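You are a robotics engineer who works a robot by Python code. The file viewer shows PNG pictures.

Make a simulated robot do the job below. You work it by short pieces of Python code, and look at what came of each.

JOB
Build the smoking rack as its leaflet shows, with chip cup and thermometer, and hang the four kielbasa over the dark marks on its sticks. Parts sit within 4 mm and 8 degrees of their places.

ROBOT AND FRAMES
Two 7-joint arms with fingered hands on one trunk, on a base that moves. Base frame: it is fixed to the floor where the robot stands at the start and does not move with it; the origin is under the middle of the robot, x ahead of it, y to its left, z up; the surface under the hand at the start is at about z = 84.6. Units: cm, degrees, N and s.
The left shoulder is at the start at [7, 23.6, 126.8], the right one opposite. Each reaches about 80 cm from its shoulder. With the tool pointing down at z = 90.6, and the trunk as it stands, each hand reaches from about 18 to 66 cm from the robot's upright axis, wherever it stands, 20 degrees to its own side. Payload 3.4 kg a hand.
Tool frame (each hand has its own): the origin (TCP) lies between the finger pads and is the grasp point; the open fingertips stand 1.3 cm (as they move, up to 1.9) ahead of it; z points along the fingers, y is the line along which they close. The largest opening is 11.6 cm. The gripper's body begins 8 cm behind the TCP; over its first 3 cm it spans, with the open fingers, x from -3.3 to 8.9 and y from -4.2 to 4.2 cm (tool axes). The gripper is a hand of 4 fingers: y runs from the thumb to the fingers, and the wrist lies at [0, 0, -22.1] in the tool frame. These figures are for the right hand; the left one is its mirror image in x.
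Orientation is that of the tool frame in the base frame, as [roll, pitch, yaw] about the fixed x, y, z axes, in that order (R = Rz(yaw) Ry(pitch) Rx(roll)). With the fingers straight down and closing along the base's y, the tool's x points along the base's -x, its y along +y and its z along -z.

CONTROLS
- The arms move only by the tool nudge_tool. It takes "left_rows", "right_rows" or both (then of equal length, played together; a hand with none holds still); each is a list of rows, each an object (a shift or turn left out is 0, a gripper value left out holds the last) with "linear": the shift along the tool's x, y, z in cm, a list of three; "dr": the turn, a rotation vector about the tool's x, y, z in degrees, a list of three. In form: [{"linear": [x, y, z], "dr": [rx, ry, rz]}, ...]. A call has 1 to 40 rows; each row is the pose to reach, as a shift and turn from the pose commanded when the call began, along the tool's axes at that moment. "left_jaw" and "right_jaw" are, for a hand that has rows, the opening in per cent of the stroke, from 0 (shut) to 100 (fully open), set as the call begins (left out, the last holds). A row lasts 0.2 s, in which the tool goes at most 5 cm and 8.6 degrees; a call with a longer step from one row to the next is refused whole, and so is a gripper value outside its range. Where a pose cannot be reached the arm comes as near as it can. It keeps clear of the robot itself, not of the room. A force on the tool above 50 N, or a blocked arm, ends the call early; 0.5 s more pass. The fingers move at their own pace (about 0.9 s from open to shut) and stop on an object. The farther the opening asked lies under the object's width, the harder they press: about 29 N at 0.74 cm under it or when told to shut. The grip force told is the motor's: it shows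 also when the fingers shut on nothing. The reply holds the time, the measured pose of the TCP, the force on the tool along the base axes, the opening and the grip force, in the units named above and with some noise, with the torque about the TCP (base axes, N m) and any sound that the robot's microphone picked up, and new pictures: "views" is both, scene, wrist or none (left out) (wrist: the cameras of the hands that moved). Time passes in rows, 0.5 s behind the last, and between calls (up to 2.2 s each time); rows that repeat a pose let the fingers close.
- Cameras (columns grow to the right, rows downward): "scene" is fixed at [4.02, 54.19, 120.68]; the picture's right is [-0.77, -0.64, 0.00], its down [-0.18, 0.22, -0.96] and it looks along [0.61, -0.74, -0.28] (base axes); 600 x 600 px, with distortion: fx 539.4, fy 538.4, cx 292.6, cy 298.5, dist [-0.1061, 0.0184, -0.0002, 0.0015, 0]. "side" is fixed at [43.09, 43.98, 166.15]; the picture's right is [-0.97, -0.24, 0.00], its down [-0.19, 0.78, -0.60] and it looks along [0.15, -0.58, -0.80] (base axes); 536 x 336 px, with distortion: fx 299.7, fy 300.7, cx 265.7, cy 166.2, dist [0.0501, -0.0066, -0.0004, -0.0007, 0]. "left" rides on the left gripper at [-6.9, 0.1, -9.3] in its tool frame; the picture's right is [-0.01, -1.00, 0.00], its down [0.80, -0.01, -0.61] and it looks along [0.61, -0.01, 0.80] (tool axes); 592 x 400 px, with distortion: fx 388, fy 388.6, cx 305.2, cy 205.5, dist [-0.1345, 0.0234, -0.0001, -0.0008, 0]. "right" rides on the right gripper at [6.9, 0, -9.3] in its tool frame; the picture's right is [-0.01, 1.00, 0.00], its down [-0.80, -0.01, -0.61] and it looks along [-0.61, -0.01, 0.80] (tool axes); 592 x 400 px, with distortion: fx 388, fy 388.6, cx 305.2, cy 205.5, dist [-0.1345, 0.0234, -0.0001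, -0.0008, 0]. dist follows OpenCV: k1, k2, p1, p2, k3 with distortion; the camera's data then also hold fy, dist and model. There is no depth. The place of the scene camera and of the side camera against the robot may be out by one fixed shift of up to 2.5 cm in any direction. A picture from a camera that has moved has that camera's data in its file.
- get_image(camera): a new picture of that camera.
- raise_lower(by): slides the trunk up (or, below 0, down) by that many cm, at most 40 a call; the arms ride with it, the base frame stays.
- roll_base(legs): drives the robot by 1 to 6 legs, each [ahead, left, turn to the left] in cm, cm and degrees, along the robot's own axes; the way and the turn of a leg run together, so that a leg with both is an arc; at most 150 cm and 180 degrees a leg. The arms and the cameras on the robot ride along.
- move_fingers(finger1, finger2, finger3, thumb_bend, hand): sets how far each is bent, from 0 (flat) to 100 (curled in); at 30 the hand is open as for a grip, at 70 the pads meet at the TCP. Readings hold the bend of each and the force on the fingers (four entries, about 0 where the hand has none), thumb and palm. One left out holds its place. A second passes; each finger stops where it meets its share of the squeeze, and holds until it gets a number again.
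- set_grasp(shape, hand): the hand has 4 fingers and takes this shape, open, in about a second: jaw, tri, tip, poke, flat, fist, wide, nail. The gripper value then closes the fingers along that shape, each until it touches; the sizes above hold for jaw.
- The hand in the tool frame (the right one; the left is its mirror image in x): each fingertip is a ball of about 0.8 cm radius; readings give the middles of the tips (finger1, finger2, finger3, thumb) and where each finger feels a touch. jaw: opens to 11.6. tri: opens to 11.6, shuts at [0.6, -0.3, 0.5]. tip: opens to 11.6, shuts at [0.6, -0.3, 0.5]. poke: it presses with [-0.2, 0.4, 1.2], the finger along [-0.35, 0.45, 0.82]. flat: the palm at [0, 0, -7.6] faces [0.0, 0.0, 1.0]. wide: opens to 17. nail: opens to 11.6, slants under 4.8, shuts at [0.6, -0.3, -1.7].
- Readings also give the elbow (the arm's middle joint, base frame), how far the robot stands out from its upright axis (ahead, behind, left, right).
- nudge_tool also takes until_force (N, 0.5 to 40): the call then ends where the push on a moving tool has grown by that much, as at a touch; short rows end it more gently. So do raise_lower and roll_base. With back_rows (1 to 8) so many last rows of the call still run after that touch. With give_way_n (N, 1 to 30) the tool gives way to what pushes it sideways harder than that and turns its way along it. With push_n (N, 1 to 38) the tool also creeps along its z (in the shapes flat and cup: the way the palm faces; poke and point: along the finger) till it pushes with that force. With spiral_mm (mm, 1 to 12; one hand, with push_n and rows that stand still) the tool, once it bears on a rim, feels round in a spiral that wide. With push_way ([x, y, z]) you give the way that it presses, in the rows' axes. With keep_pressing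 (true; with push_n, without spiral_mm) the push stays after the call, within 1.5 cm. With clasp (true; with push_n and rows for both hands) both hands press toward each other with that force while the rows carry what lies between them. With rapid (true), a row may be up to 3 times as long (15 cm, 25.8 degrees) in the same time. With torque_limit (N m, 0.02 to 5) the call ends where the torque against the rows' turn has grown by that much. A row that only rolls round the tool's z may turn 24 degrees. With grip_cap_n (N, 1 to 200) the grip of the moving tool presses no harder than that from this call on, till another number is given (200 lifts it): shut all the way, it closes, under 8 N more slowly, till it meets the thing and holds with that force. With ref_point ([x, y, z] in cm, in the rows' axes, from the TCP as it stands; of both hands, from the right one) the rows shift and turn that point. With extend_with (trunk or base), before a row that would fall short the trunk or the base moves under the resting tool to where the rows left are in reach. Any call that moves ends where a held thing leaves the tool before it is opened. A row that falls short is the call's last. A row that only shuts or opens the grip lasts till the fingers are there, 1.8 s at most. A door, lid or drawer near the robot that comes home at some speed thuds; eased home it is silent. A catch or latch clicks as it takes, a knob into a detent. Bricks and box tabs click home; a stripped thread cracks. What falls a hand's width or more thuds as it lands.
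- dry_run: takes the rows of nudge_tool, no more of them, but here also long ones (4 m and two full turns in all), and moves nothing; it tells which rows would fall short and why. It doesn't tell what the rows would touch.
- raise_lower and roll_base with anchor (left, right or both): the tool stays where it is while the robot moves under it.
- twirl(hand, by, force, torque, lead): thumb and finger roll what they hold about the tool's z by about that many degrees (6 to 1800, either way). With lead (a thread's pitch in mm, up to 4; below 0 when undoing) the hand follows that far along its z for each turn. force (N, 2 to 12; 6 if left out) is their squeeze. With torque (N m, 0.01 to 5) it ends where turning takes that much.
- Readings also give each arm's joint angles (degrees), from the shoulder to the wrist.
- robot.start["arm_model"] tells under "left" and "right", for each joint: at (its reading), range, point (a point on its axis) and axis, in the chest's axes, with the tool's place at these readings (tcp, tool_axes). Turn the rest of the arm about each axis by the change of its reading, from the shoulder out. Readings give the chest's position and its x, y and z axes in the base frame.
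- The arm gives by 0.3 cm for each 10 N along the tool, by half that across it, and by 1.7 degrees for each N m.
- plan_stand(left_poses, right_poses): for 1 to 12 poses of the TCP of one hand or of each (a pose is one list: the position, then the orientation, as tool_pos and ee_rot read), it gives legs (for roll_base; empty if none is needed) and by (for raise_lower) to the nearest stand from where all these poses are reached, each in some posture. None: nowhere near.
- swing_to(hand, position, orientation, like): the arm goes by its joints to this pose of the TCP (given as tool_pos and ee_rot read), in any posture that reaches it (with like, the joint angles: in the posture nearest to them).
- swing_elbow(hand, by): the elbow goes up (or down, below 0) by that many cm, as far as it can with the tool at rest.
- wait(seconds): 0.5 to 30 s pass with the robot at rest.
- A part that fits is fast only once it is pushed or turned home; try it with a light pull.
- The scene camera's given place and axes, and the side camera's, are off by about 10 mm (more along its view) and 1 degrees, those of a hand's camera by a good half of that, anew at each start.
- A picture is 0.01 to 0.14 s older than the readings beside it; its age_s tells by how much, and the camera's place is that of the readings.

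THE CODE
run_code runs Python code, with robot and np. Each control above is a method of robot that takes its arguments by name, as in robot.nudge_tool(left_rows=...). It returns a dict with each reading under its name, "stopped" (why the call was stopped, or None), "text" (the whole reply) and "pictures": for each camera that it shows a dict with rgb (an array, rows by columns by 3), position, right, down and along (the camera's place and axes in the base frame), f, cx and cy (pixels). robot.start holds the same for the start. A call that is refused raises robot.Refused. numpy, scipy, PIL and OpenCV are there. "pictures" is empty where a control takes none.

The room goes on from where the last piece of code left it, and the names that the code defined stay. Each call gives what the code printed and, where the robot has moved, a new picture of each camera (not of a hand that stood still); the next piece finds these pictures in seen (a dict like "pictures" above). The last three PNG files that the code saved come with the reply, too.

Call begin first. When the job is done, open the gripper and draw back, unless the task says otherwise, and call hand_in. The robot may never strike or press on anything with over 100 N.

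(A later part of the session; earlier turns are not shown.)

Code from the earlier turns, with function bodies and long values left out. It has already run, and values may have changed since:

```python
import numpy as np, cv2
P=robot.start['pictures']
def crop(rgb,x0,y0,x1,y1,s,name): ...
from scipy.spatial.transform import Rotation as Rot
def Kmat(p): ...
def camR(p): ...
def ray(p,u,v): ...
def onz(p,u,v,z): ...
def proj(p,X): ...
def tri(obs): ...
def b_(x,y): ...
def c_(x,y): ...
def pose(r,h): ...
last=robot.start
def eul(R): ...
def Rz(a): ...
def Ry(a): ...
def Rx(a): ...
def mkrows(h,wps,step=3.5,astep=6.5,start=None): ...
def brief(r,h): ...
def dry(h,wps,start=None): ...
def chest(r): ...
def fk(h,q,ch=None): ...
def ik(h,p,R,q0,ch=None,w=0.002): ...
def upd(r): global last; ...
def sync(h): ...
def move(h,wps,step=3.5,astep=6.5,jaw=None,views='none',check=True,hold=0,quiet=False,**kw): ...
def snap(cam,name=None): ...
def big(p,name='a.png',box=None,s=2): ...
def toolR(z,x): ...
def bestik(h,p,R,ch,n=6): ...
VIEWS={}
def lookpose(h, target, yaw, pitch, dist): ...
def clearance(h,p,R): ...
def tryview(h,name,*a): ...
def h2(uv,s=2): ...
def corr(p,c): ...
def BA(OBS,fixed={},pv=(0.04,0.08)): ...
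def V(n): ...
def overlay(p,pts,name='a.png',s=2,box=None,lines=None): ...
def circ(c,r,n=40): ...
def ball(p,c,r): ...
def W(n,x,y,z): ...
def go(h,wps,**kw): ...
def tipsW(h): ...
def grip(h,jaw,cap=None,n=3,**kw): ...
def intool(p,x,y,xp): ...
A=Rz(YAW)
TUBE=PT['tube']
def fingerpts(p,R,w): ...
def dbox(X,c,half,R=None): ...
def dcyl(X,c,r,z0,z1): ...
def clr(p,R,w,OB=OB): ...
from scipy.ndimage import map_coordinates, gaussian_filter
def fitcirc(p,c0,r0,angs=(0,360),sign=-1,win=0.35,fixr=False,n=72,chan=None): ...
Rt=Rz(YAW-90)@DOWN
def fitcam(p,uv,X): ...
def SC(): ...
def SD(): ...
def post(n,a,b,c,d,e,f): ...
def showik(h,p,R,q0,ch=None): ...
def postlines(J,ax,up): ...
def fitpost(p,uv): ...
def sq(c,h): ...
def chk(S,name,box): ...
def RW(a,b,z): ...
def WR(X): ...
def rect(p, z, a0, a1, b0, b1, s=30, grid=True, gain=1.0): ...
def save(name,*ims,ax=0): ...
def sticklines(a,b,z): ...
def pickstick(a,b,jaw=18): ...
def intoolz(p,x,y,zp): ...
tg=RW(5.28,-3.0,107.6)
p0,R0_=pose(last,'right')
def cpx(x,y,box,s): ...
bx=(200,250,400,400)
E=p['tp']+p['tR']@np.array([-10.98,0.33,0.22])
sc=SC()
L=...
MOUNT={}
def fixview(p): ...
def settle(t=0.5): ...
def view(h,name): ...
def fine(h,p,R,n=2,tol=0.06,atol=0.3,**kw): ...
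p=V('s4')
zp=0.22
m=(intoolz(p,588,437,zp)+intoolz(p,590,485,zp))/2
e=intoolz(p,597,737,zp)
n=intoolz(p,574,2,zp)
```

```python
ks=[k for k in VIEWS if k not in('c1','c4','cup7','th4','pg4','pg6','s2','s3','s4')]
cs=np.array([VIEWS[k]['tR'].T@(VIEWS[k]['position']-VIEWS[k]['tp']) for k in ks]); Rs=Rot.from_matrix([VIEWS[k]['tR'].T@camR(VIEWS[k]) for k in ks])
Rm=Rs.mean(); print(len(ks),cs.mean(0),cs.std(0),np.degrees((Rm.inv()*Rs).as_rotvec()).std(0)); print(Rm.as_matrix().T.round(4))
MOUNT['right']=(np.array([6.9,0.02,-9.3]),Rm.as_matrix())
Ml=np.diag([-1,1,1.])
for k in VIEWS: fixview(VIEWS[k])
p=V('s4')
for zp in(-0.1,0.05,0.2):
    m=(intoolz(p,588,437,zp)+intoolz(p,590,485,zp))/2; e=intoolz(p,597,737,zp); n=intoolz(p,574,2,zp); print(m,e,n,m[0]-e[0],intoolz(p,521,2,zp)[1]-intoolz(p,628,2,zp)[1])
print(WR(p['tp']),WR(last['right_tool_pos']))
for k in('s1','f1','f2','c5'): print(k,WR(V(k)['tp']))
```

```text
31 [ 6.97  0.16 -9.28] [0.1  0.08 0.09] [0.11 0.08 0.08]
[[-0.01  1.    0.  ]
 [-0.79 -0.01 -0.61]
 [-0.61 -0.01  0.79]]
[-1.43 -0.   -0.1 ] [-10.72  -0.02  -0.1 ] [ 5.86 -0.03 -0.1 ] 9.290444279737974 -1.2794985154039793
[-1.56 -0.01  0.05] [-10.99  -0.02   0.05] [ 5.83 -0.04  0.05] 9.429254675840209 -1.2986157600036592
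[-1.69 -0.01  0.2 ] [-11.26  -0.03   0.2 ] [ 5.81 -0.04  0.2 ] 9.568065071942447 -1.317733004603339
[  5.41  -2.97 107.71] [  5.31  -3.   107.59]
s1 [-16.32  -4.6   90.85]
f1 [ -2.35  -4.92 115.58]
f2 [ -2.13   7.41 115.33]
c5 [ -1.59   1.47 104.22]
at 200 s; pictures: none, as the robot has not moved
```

```python
p0,R0_=pose(last,'right'); t=p0+A@[-0.2,0.05,0]
r=go('right',[(t-[0,0,0.6],R0_),(np.r_[t[:2],104.3],R0_)],step=0.15,until_force=3)
view('right','s5'); p=V('s5'); print(WR(p['tp']),last['right_force'],last['right_moment']); big(p,'a.png',(200,250,400,400),5)
overlay(SC(),[],'c.png',s=5,box=(15,220,255,335),lines=L[1:])
```

```text
right pos [68.0, 13.39, 105.27] rot [-179.9, -0.1, 94.4] F [-0.4, 0.6, 0.2] M [0.01, 0.01, 0.0] w 1.14 g 16.1 | q [89.9, 5.2, -83.8, 45.5, 85.6, -94.1, 47.5] elb [46.54, -8.83, 125.52] | stop: stopped in row 18 (right hand): the force on the tool changed by as much as was asked; the commanded pose now lies on the row's line, as far along as the tool got
   err [-0.02  0.04  0.97] [ 0.1   0.01 -0.  ]
[  5.28  -2.74 105.23] [0.3, 0.1, 0.9] [0.08, 0.01, -0.03]
at 205 s; pictures: scene, right, side, a.png, c.png
```

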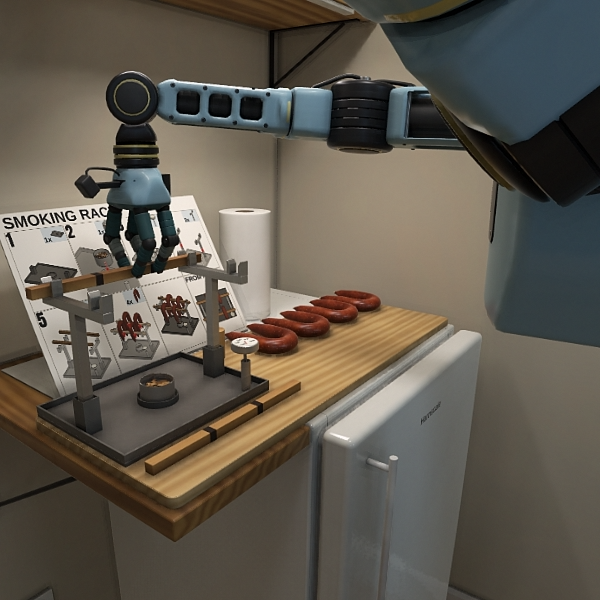

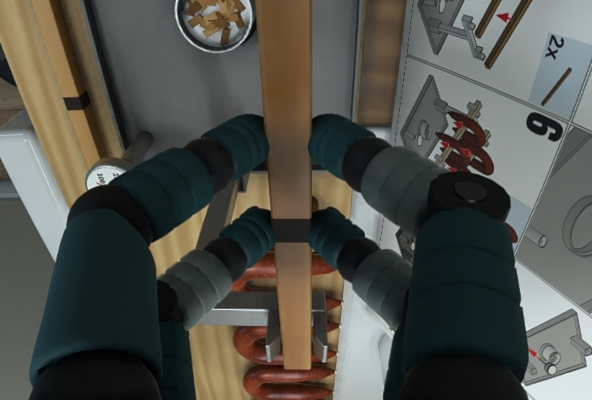

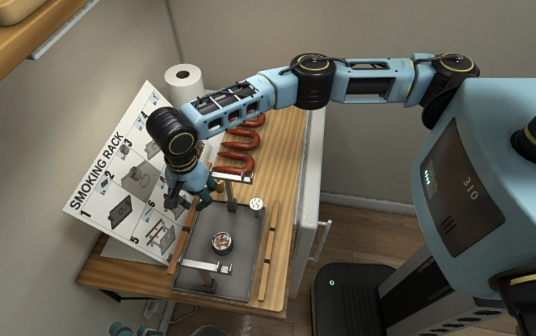

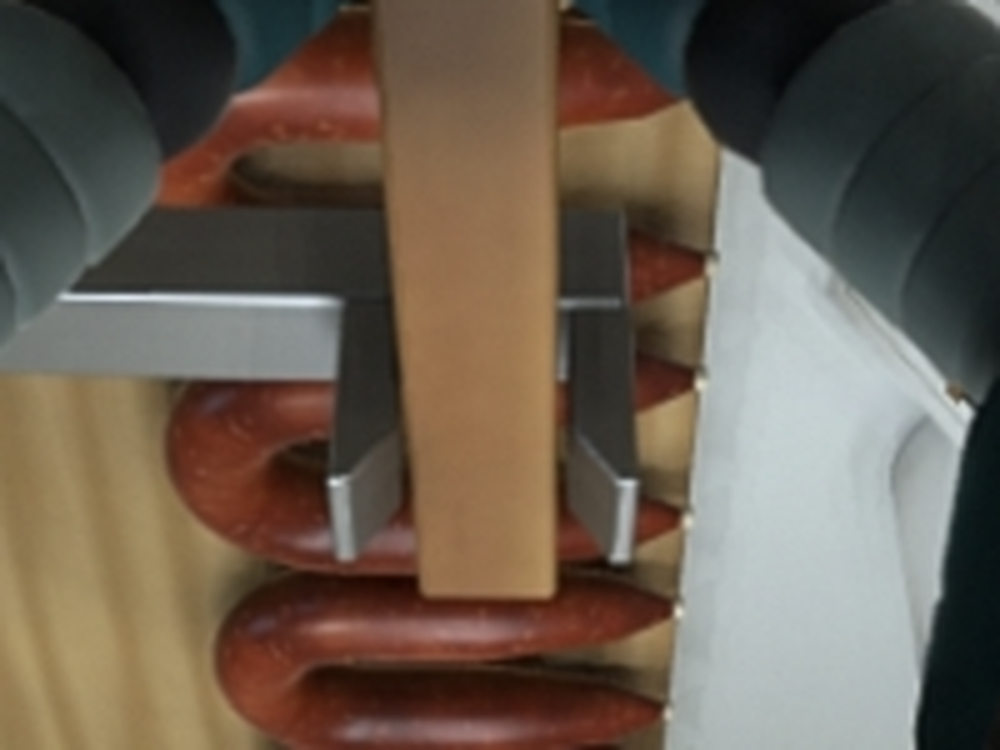

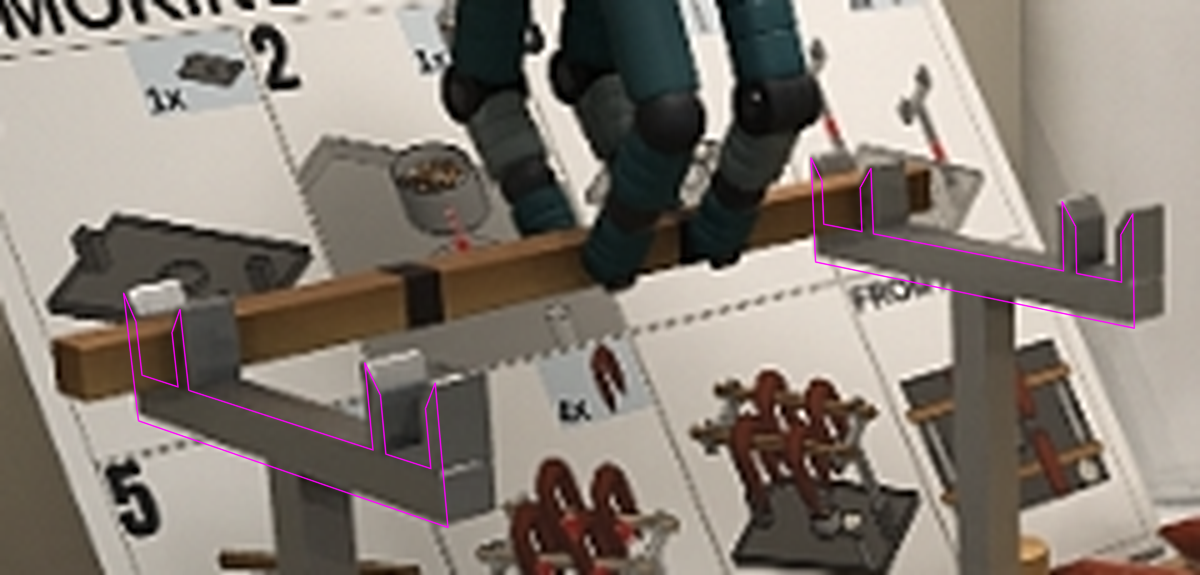

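```python
print([WR(onz(p,*cpx(*u,bx,5),103.8)) for u in[(200,298),(200,374)]],WR(onz(p,*cpx(488,598,bx,5),105.1)))
grip('right',28,n=3)
p0,R0_=pose(last,'right')
go('right',(p0+[0,0,5.5],R0_),step=1.5)
g=RW(-12.53,-4.85,0)
go('right',[([g[0]-1.5,g[1],110.5],Rt),([g[0]-1.5,g[1]+0.5,101],Rt)],jaw=17,step=3)
go('right',([g[0],g[1],91.5],Rt),step=2); fine('right',np.array([g[0],g[1],91.5]),Rt,n=1)
view('right','s6'); p=V('s6'); print(WR(p['tp']),WR(last['right_tool_pos'])); save('a.png',rect(p,87.85,-17,-6,-19,3,50))
```

```text
[array([  2.47, -10.55, 103.8 ]), array([  2.32, -11.8 , 103.8 ])] [  5.21 -13.87 105.1 ]
right pos [67.99, 13.39, 105.27] rot [-179.9, -0.1, 94.4] F [-0.4, -0.5, 1.0] M [0.0, -0.02, 0.02] w 3.37 g 0.0 | q [89.9, 5.2, -83.8, 45.5, 85.6, -94.1, 47.5] elb [46.54, -8.83, 125.52] | stop: None
   fingers [0.1, 0.1, 0.0, 0.1, 0.1, 0.0] tips [[1.95, 2.41, 0.47], [-1.82, 2.35, 0.41], [-1.94, -2.49, 0.51], [1.92, -2.45, 0.36]]
right pos [68.12, 13.52, 110.68] rot [-179.9, -0.1, 94.4] F [-0.8, 0.7, -0.3] M [0.02, -0.01, 0.0] w 3.37 g 0.0 | q [95.0, 2.6, -81.0, 40.5, 86.2, -99.6, 45.3] elb [46.1, -7.77, 128.23] | stop: None
   err [ 0.13  0.13 -0.09] [0. 0. 0.]
right pos [48.94, 10.71, 101.17] rot [179.9, 0.2, 94.1] F [0.4, -0.1, 0.2] M [0.0, -0.02, -0.02] w 1.83 g 0.1 | q [82.7, 28.3, -85.0, 109.0, 84.2, -93.5, 88.0] elb [46.39, -20.0, 122.13] | stop: None
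   err [-0.13  0.08  0.17] [-0.19 -0.11 -0.2 ]
right pos [50.66, 9.75, 91.26] rot [179.8, 0.1, 94.4] F [0.5, 1.0, -0.3] M [0.02, 0.04, 0.02] w 1.83 g 0.1 | q [73.6, 28.6, -91.4, 102.5, 73.6, -84.1, 82.3] elb [45.9, -19.91, 117.61] | stop: None
   err [ 0.09 -0.38 -0.24] [-0.08 -0.21  0.1 ]
fine [50.39 10.39 91.64] err [-0.18  0.26  0.14] [0.39 0.13 0.  ] F [0.2, 0.8, 0.2]
[-12.53  -4.65  91.54] [-12.68  -4.59  91.64]
at 215 s; pictures: scene, right, side, a.png
```

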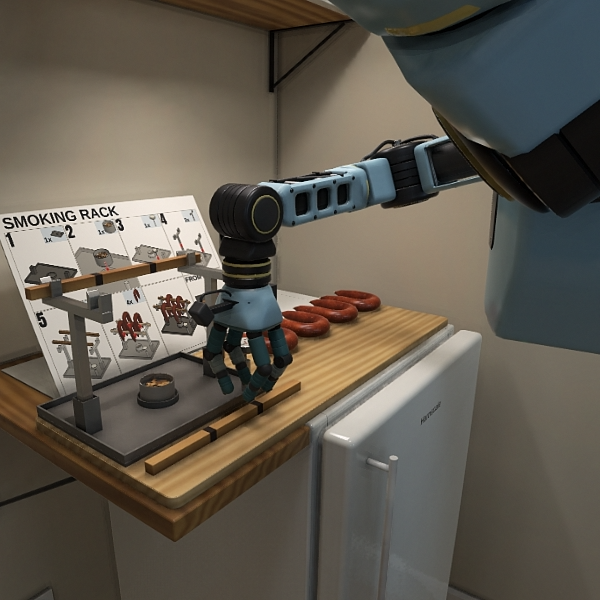

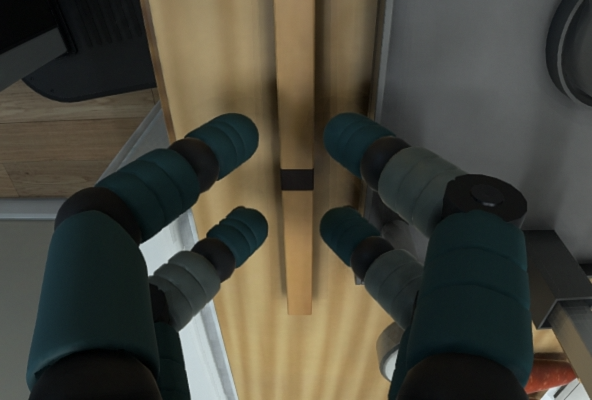

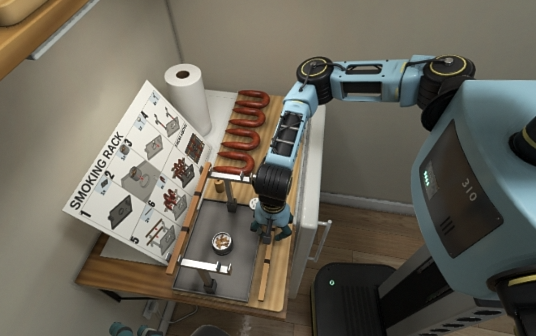

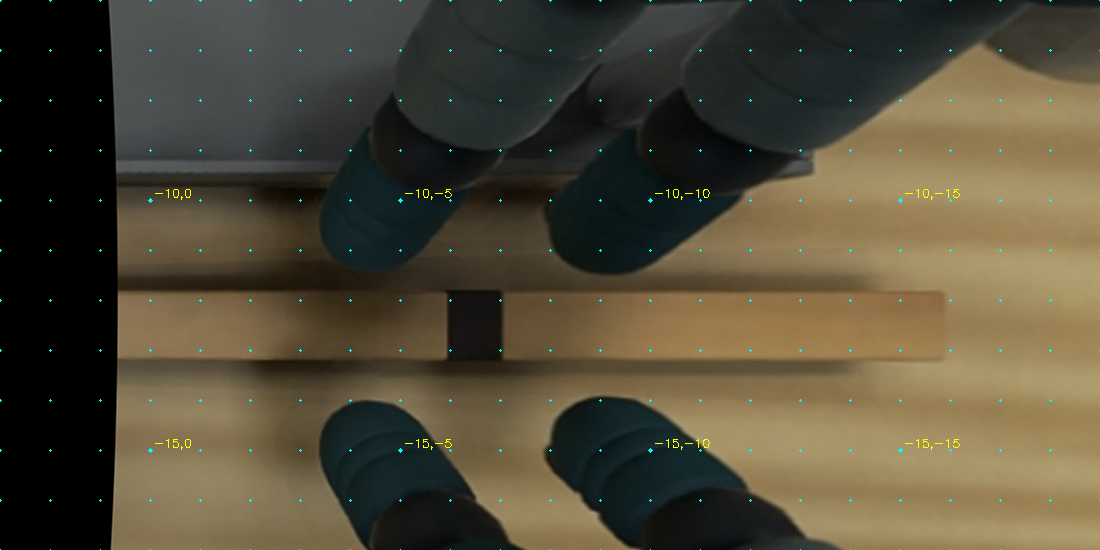

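```python
go('right',(RW(-12.55,-1.92,91.5),Rt),step=1)
pickstick(-12.55,-1.92,jaw=17)
view('right','s7'); big(V('s7'))
```

```text
right pos [50.33, 13.25, 91.33] rot [180.0, 0.3, 94.3] F [0.5, -0.9, -0.7] M [0.01, -0.01, -0.01] w 1.83 g 0.0 | q [75.0, 21.7, -92.3, 97.1, 74.9, -84.2, 83.9] elb [46.47, -17.08, 117.56] | stop: None
   err [ 0.    0.2  -0.17] [-0.3  -0.02  0.  ]
right pos [50.34, 12.93, 89.67] rot [180.0, 0.2, 94.3] F [0.4, -0.5, -0.3] M [0.03, -0.01, 0.01] w 1.83 g 0.1 | q [73.3, 21.9, -93.3, 96.2, 73.2, -82.4, 83.3] elb [45.87, -17.32, 116.72] | stop: None
   err [ 0.01 -0.12  0.07] [-0.2  -0.01  0.  ]
fine [50.51 13.13 89.68] err [0.18 0.08 0.08] [ 0.18  0.31 -0.5 ] F [0.2, 0.4, -0.7]
right pos [50.2, 13.03, 87.97] rot [-179.8, -0.2, 94.4] F [-2.3, 0.3, 1.1] M [0.03, 0.02, 0.0] w 1.93 g 0.0 | q [71.4, 21.3, -93.9, 94.5, 71.9, -80.7, 82.6] elb [45.76, -16.76, 115.99] | stop: stopped in row 15 (right hand): the force on the tool changed by as much as was asked; the commanded pose now lies on the row's line, as far along as the tool got
   err [-0.13 -0.02  0.57] [0.18 0.21 0.1 ]
[-12.68  -1.93  87.97]
right pos [50.22, 12.98, 87.97] rot [-179.8, -0.2, 94.4] F [1.0, -0.3, 1.1] M [-0.01, 0.0, 0.03] w 0.89 g 16.4 | q [71.4, 21.4, -94.0, 94.7, 71.8, -80.8, 82.7] elb [45.78, -17.23, 115.8] | stop: None
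   fingers [15.7, 14.5, 13.8, 0.1, 15.8, 0.0] tips [[1.99, 1.3, 0.58], [-1.95, 1.31, 0.34], [-1.93, -1.11, 0.49], [1.83, -1.11, 0.38]]
right pos [50.19, 12.94, 92.89] rot [-180.0, 0.3, 94.4] F [-0.7, -0.3, -0.6] M [0.01, -0.03, -0.03] w 0.89 g 16.2 | q [75.2, 22.5, -90.2, 99.0, 75.4, -86.5, 84.3] elb [46.49, -17.24, 117.94] | stop: None
   err [-0.03 -0.04 -0.08] [-0.48 -0.24  0.  ]
[15.2, 14.3, 13.7, 0.0, 15.8, 0.1] [[1.99, 1.3, 0.58], [-1.95, 1.31, 0.34], [-1.93, -1.11, 0.49], [1.83, -1.11, 0.38]]
at 226 s; pictures: scene, right, side, a.png
```

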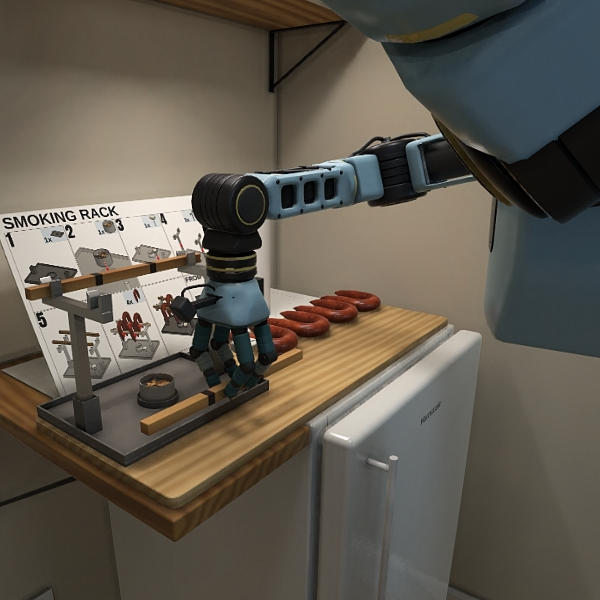

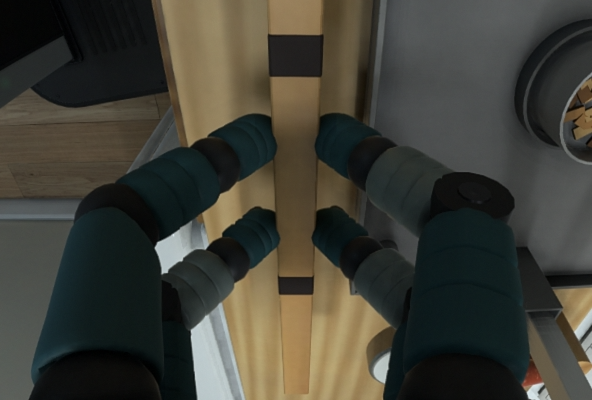

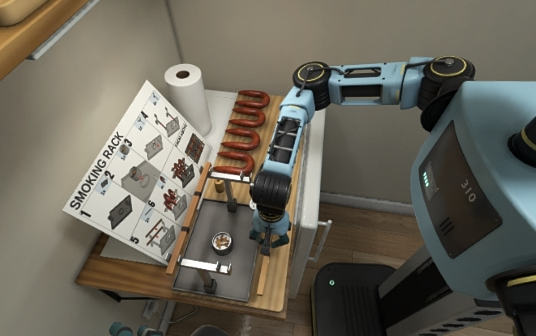

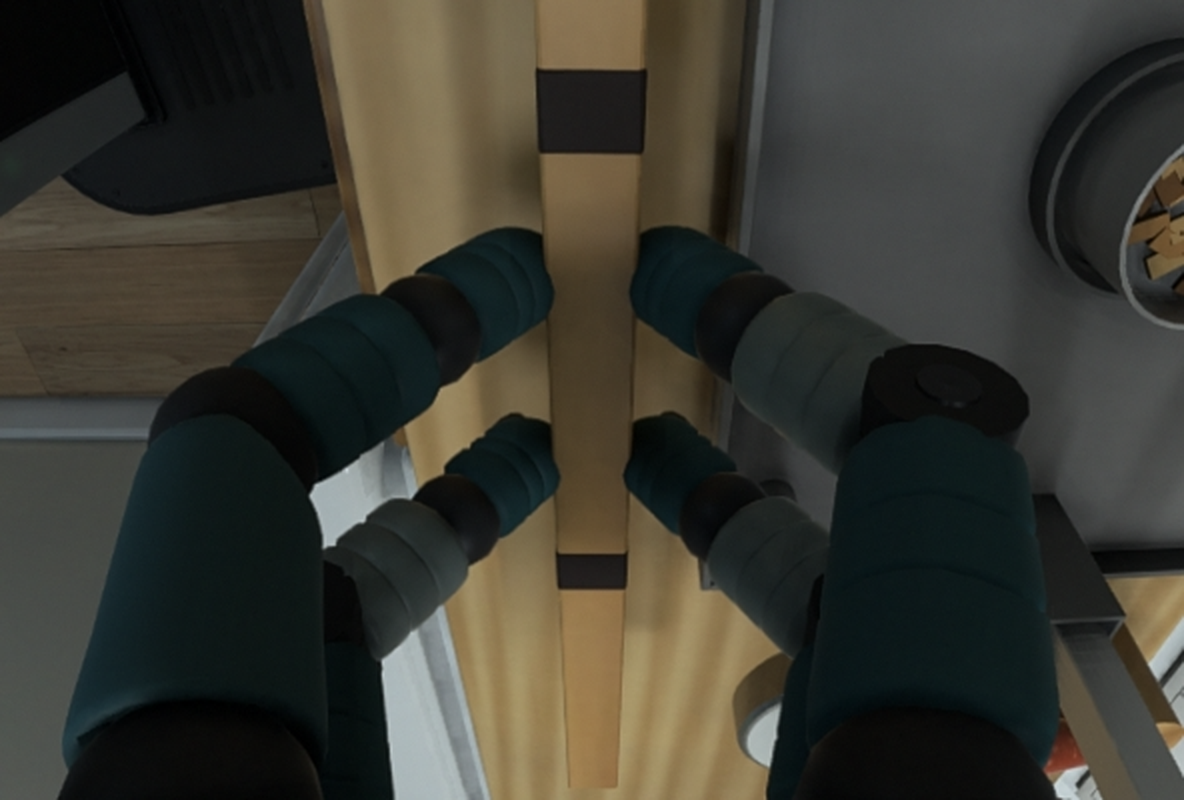

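```python
p=V('s7')
for zp in(0,0.15,0.3):
    m1=(intoolz(p,591,69,zp)+intoolz(p,591,153,zp))/2; m2=(intoolz(p,592,554,zp)+intoolz(p,592,589,zp))/2; e=intoolz(p,593,787,zp); print(zp,m1,m2,e,m1[0]-m2[0],m2[0]-e[0])
zp=0.15; m1=(intoolz(p,591,69,zp)+intoolz(p,591,153,zp))/2; m2=(intoolz(p,592,554,zp)+intoolz(p,592,589,zp))/2
cT=(m1+m2)/2; dyaw=np.degrees(np.arctan2(m1[1]-m2[1],m1[0]-m2[0])); print(cT,dyaw)
Rs2=Rt@Rz(-dyaw)
tg=RW(-5.3,-0.05,107.3)-Rs2@cT
p0,R0_=pose(last,'right')
go('right',[([p0[0]-0.5,p0[1],109.5],Rt),(tg+[0,0,2],Rs2)],step=2.5)
go('right',(tg,Rs2),step=1); fine('right',tg,Rs2,n=1)
view('right','s8'); p=V('s8'); big(p,'a.png',(200,250,400,400),5)
print('centre',WR(p['tp']+p['tR']@cT),'at forks',WR(p['tp']+p['tR']@(cT+(m1-m2)/9*11.2)),WR(p['tp']+p['tR']@(cT-(m1-m2)/9*11.2)))
overlay(SC(),[],'c.png',s=5,box=(15,220,275,335),lines=L[1:])
```

```text
0 [4.49 0.15 0.  ] [-4.44 -0.01  0.  ] [-13.7   -0.18   0.  ] 8.930770327111276 9.258207918007756
0.15 [4.45 0.14 0.15] [-4.62 -0.02  0.15] [-14.01  -0.19   0.15] 9.062890737287455 9.39517238835252
0.3 [4.4  0.14 0.3 ] [-4.79 -0.03  0.3 ] [-14.33  -0.2    0.3 ] 9.195011147463635 9.532136858697282
[-0.09  0.06  0.15] 1.0247610228220259
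right pos [57.55, 15.65, 109.57] rot [-179.9, -0.5, 95.4] F [-0.9, -0.6, -0.1] M [0.01, 0.03, 0.02] w 0.89 g 16.0 | q [90.0, 13.9, -77.8, 78.7, 87.7, -101.4, 70.9] elb [47.33, -13.25, 125.61] | stop: None
   err [0.2  0.11 0.12] [0.49 0.15 0.08]
right pos [57.24, 15.33, 107.36] rot [179.8, 0.0, 95.3] F [0.5, 0.3, -0.4] M [-0.02, -0.04, 0.02] w 0.89 g 15.7 | q [88.0, 14.6, -79.0, 80.3, 86.0, -99.9, 71.6] elb [47.22, -13.29, 124.55] | stop: None
   err [-0.11 -0.21 -0.09] [ 0.02 -0.2  -0.02]
fine [ 57.21  15.69 107.41] err [-0.14  0.15 -0.04] [ 0.02 -0.2  -0.02] F [0.4, -0.5, 0.3]
centre [ -5.19   0.01 107.35] at forks [ -5.22  11.29 107.35] [ -5.16 -11.27 107.34]
at 232 s; pictures: scene, right, side, a.png, c.png
```

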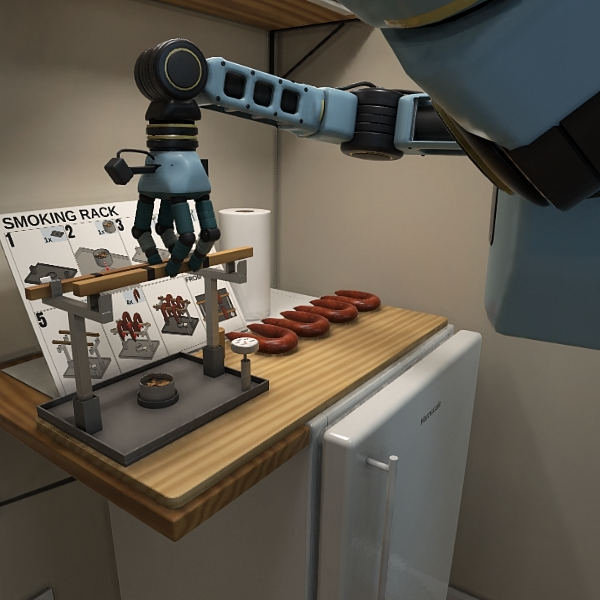

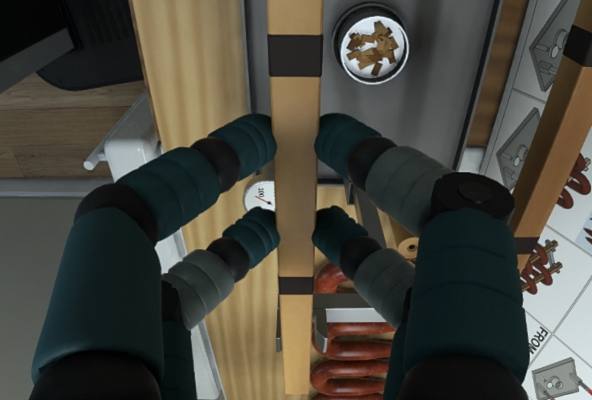

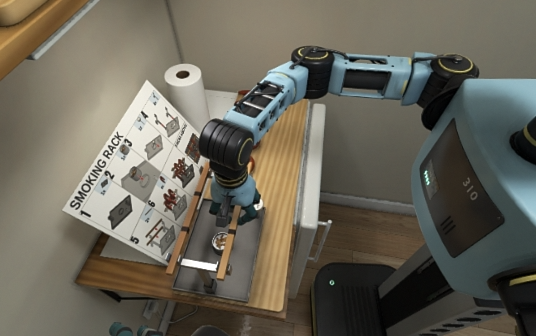

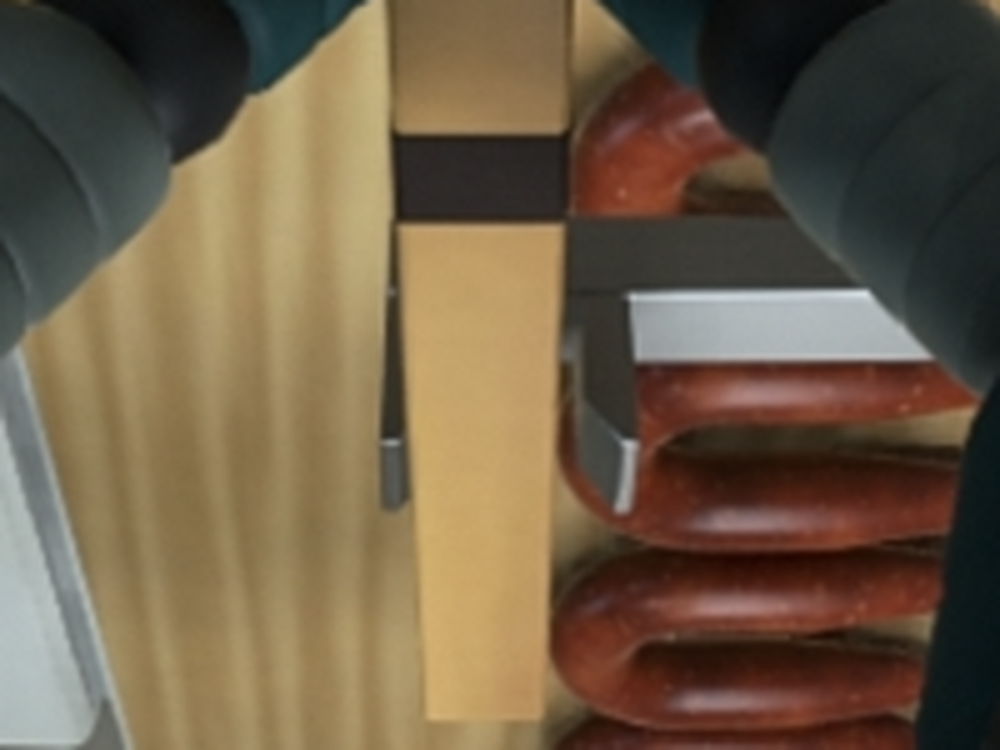

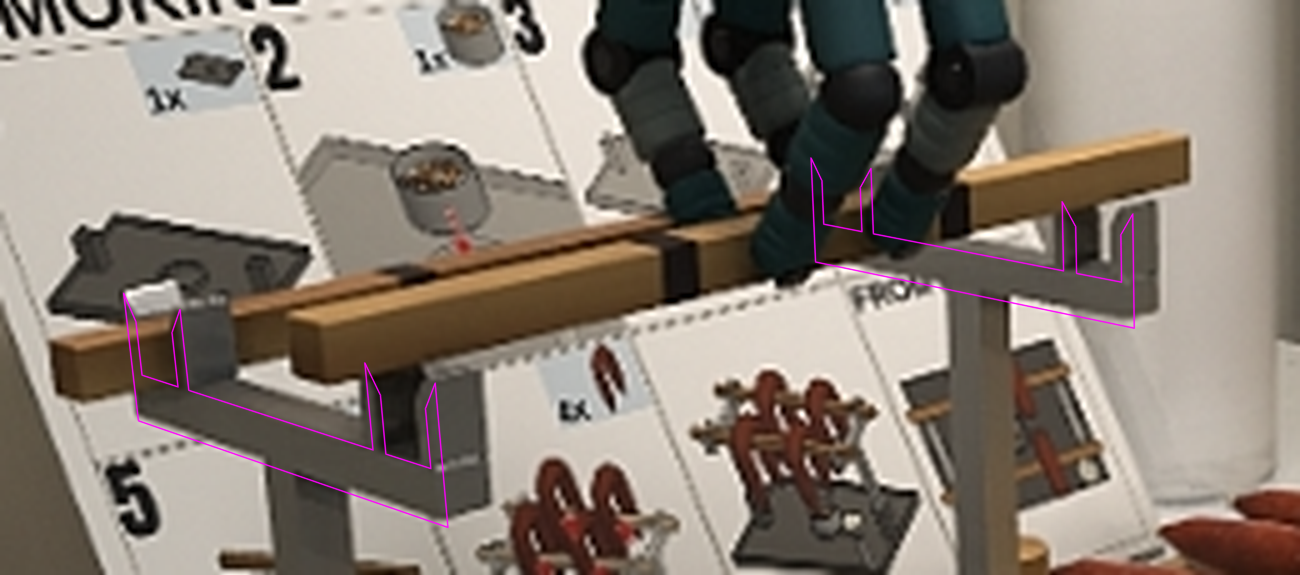

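```python
p0,R0_=pose(last,'right'); t=p0+A@[0.2,0.0,0]
r=go('right',[(t-[0,0,0.5],R0_),(np.r_[t[:2],104.3],R0_)],step=0.15,until_force=3)
view('right','s9'); p=V('s9'); print(WR(p['tp']+p['tR']@cT),last['right_force'],last['right_moment']); big(p,'a.png',(200,250,400,400),5)
overlay(SC(),[],'c.png',s=5,box=(15,220,275,335),lines=L[1:])
```

```text
right pos [57.48, 15.64, 105.27] rot [179.8, 0.0, 95.3] F [0.1, 0.4, 1.3] M [0.03, 0.01, 0.02] w 0.89 g 15.6 | q [85.9, 14.1, -80.0, 79.4, 84.2, -98.0, 70.9] elb [47.34, -12.94, 123.74] | stop: stopped in row 19 (right hand): the force on the tool changed by as much as was asked; the commanded pose now lies on the row's line, as far along as the tool got
   err [ 0.07 -0.05  0.97] [0. 0. 0.]
[ -5.01   0.06 105.17] [-0.3, 0.5, 2.0] [0.02, -0.04, -0.01]
at 237 s; pictures: scene, right, side, a.png, c.png
```

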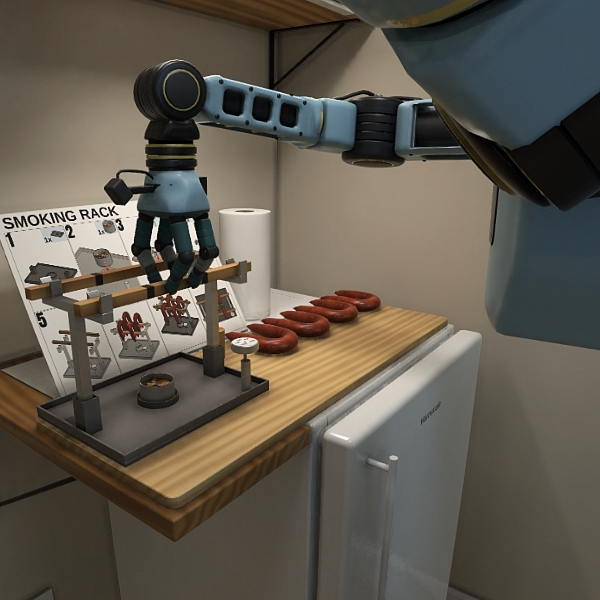

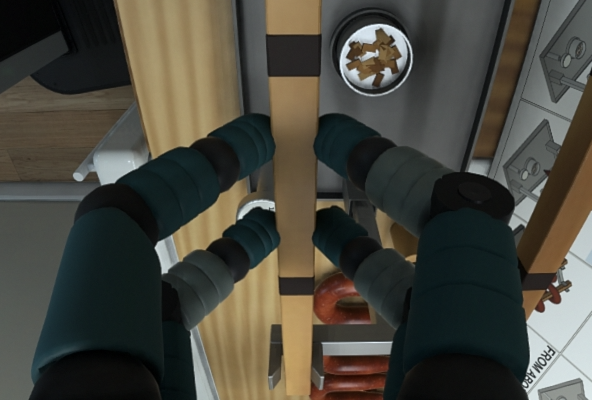

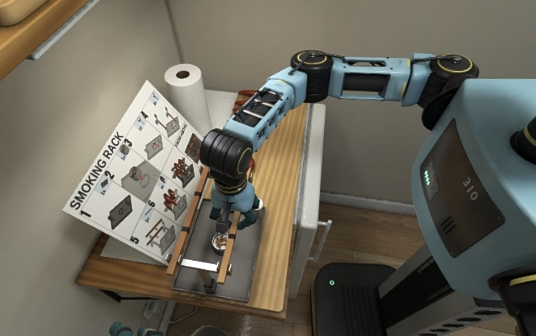

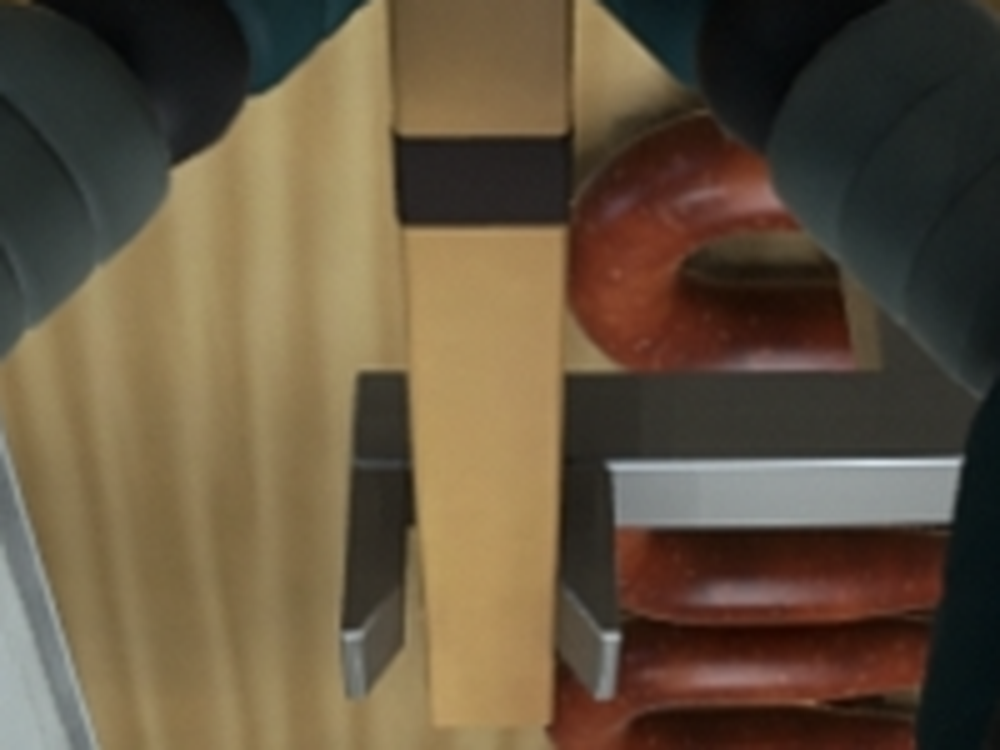

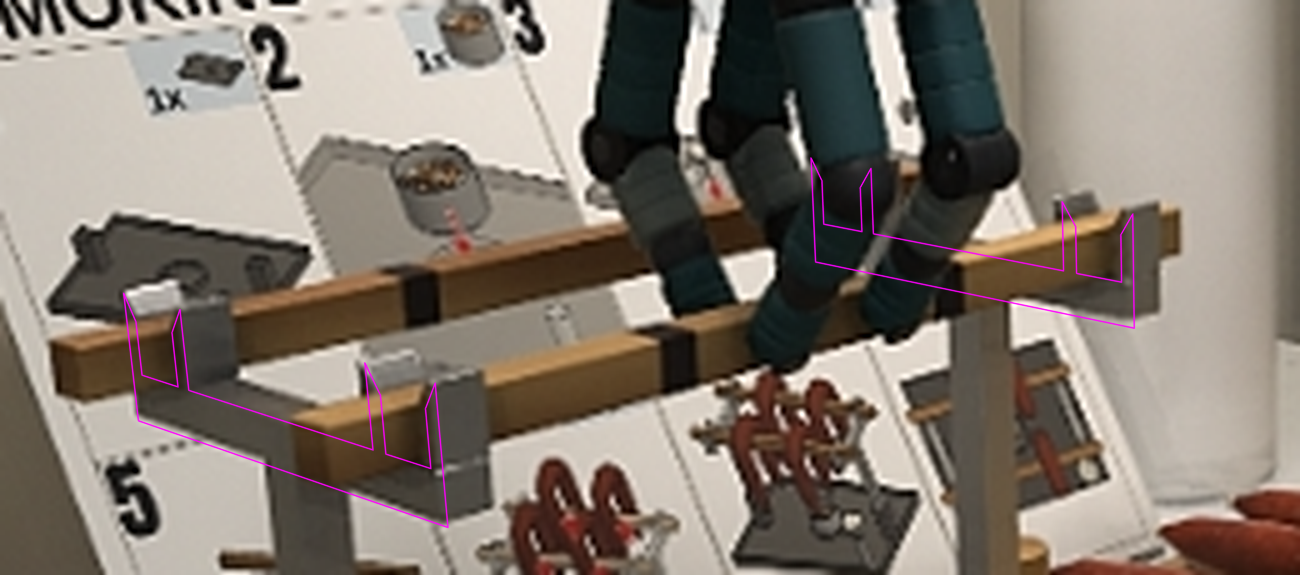

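```python
grip('right',28,n=3)
p0,R0_=pose(last,'right')
go('right',(p0+[0,0,6],R0_),step=1.5)
grip('right',100,n=2)
def tryview(h,name,*a):
    ps=lookpose(h,*a); c=clearance(h,*ps); print(name,ps[0],c)
    if c[0]<4: return
    try: go(h,ps,quiet=True)
    except RuntimeError: return
    return view(h,name)
tryview('right','k1',RW(0,0,105),-160,37,27)
tryview('right','k2',RW(0,0,105),-95,33,30)
ims=[rect(V(k),105.12,-9,9,-17,17,32) for k in('k1','k2') if k in VIEWS]
save('a.png',ims[0]); save('b.png',ims[1])
```

```text
right pos [57.47, 15.64, 105.22] rot [179.8, 0.0, 95.3] F [0.6, 0.2, 0.0] M [0.0, 0.0, 0.02] w 3.21 g 0.1 | q [85.9, 14.1, -80.0, 79.5, 84.1, -97.9, 71.0] elb [47.34, -12.94, 123.74] | stop: None
   fingers [0.0, 0.0, 0.1, 0.0, 0.1, 0.0] tips [[1.91, 2.38, 0.53], [-1.96, 2.51, 0.48], [-1.95, -2.41, 0.42], [1.97, -2.46, 0.56]]
right pos [57.55, 15.57, 111.23] rot [179.8, -0.1, 95.3] F [0.3, -0.6, 1.1] M [0.0, -0.01, 0.0] w 3.22 g 0.1 | q [91.0, 12.6, -75.8, 76.8, 87.4, -104.0, 70.3] elb [47.27, -12.18, 126.34] | stop: None
   err [ 0.08 -0.07  0.01] [0.1  0.01 0.  ]
right pos [57.57, 15.57, 111.21] rot [179.8, 0.0, 95.3] F [-0.2, 0.2, 1.1] M [0.0, 0.02, 0.01] w 11.55 g 0.0 | q [91.0, 12.5, -75.8, 76.8, 87.3, -104.0, 70.3] elb [47.27, -12.18, 126.34] | stop: None
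   fingers [0.0, 0.0, 0.0, 0.0, 0.0, 0.1] tips [[1.95, 6.6, 0.45], [-1.81, 6.63, 0.44], [-1.91, -6.59, 0.45], [1.92, -6.58, 0.48]]
k1 [ 62.91  15.99 120.43] (np.float64(38.6), 'towel')
k2 [ 62.83  17.42 123.37] (np.float64(31.6), 'towel')
at 248 s; pictures: scene, right, side, a.png, b.png
```

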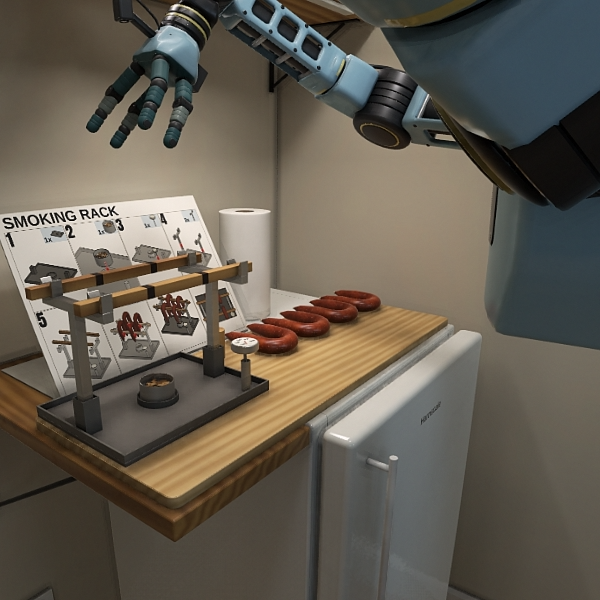

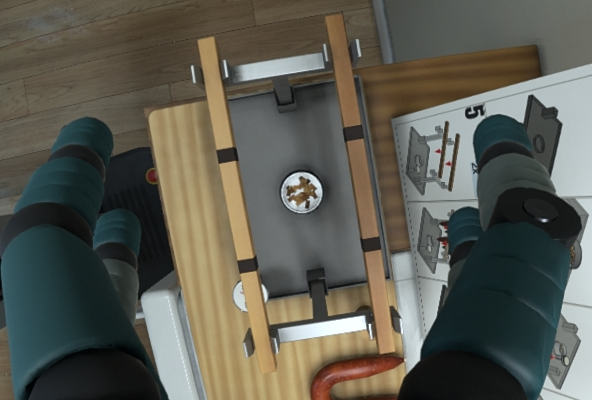

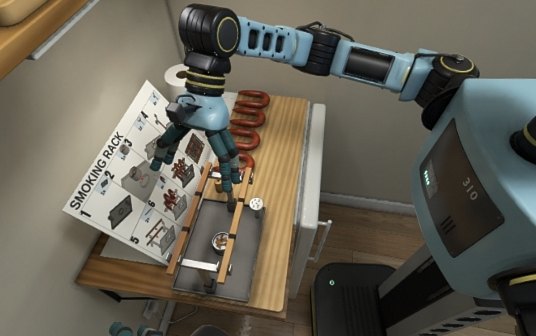

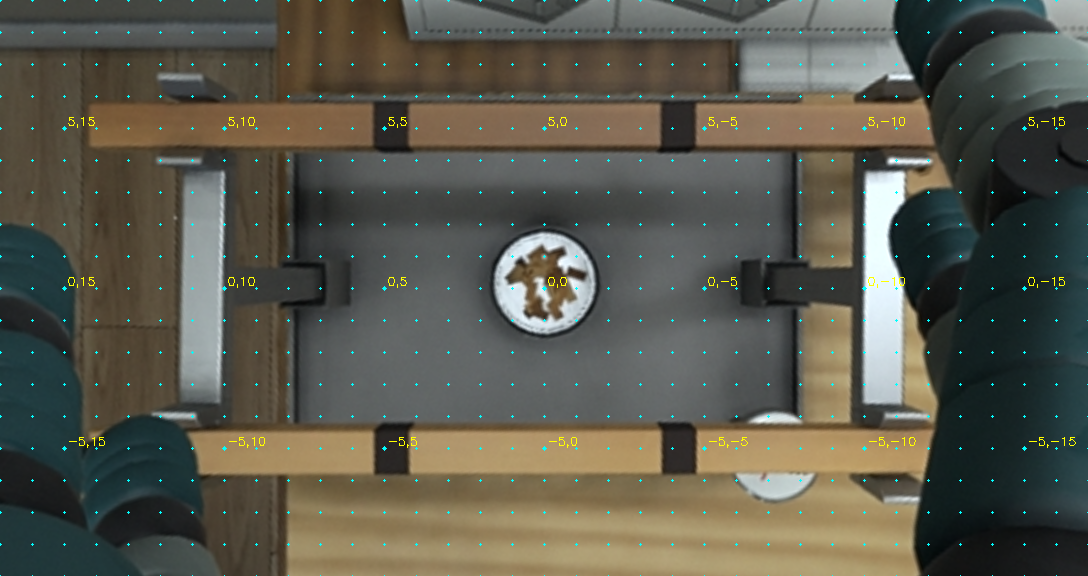

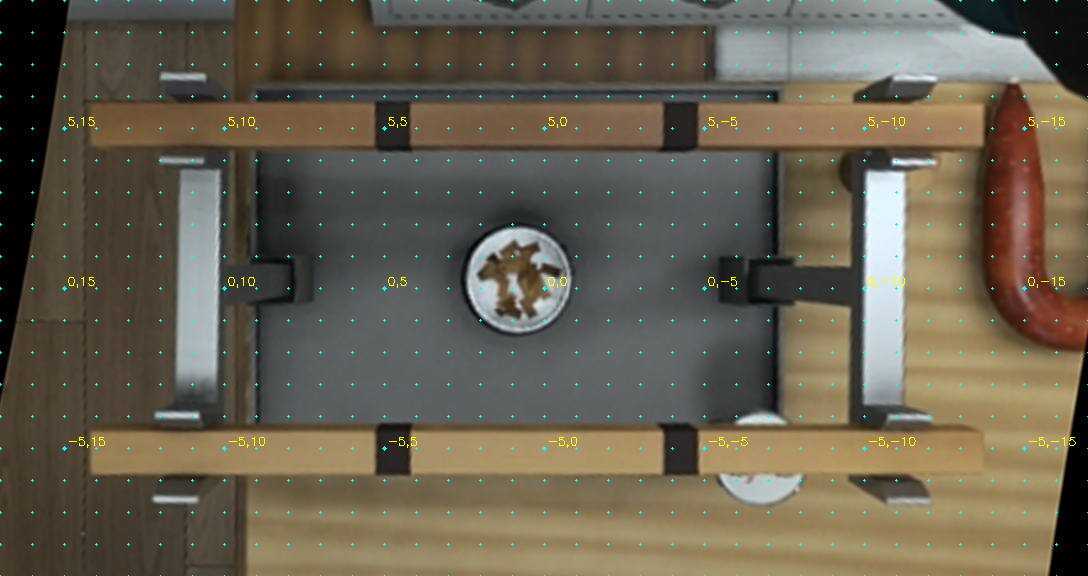

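```python
def prof(p,z,a0,a1,b0,b1,axis='b',chan=None):
    im=rect(p,z,a0,a1,b0,b1,50,grid=False).astype(float); g=im.mean(2) if chan is None else chan(im)
    if axis=='b': v=g.mean(0); x=b1-(np.arange(len(v))+0.5)/50
    else: v=g.mean(1); x=a1-(np.arange(len(v))+0.5)/50
    return x[::-1],v[::-1]
def edge(p,z,a0,a1,b0,b1,sign=0,axis='b',chan=None):
    x,v=prof(p,z,a0,a1,b0,b1,axis,chan); d=np.gradient(gaussian_filter(v,1.5)); d=np.abs(d) if sign==0 else d*sign; return x[np.argmax(d[3:-3])+3]
def marks(p,a,z=105.12,db=0):
    return [(edge(p,z,a-.3,a+.3,m+db-1.3,m+db+0.2,-1)+edge(p,z,a-.3,a+.3,m+db-0.2,m+db+1.3,1))/2 for m in(4.5,-4.5)]
def traymid(p,a0=1.5,a1=3.0):
    l=edge(p,87.96,a0,a1,12.2,13.2,1); r=edge(p,87.96,a0,a1,-13.2,-12.2,-1); return l,r,(l+r)/2
for k in('k1','k2'):
    p=V(k); print(k,WR(p['position']),'tray',np.array(traymid(p)),np.array(traymid(p,-3,-1.5)),'far',np.array(marks(p,5.1)),'near',np.array(marks(p,-5.1)))
save('a.png',rect(V('k1'),87.96,-4,4,-15,15,36),rect(V('k2'),87.96,-4,4,-15,15,36))
```

```text
k1 [  0.43  -0.28 133.06] tray [ 12.81 -12.61   0.1 ] [ 12.79 -12.61   0.09] far [ 4.78 -4.2 ] near [ 4.76 -4.22]
k2 [  0.77   2.33 135.84] tray [ 12.71 -12.73  -0.01] [ 12.73 -12.73   0.  ] far [ 4.73 -4.28] near [ 4.72 -4.29]
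at 248 s; pictures: a.png
```

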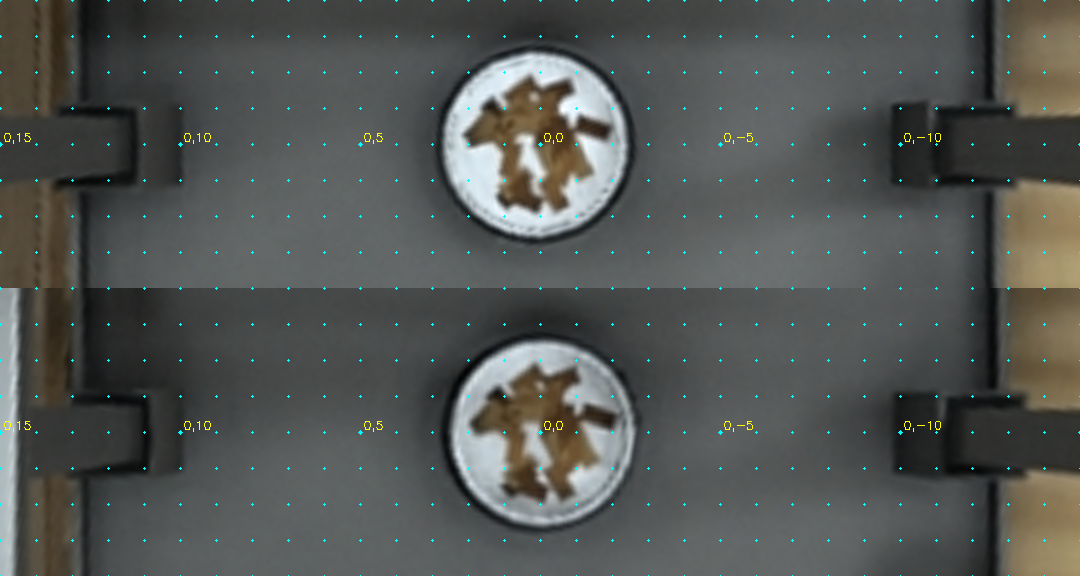

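```python
def shiftstick(a,b,db,name):
    tg=RW(a,b,105.1)
    go('right',(tg+[0,0,5],Rt),jaw=28,quiet=True)
    go('right',(tg+[0,0,2.2],Rt),step=1.2,quiet=True); fine('right',tg+[0,0,2.2],Rt,n=1)
    go('right',(tg,Rt),step=0.5,until_force=3,quiet=True); 
    p=view('right',name+'0'); p=V(name+'0'); print('tcp',WR(p['tp']))
    # centre the fingers on the stick as this picture shows it
    e1=edge(p,105.12,a+0.2,a+1.3,b-7.5,b-6,0,'a');e2=edge(p,105.12,a-1.3,a-0.2,b-7.5,b-6,0,'a'); print('stick a',e1,e2,(e1+e2)/2)
    return p,(e1+e2)/2
p,am=shiftstick(-5.12,0,0,'n')
save('a.png',rect(p,105.12,-9,-1,-16,6,50))
```

```text
fine [ 57.64  15.79 107.2 ] err [ 0.05  0.26 -0.1 ] [-0.  0.  0.] F [0.0, -0.1, 0.6]
tcp [ -4.96  -0.08 104.92]
stick a -4.430000000000001 -5.75 -5.09
at 255 s; pictures: scene, right, side, a.png
```

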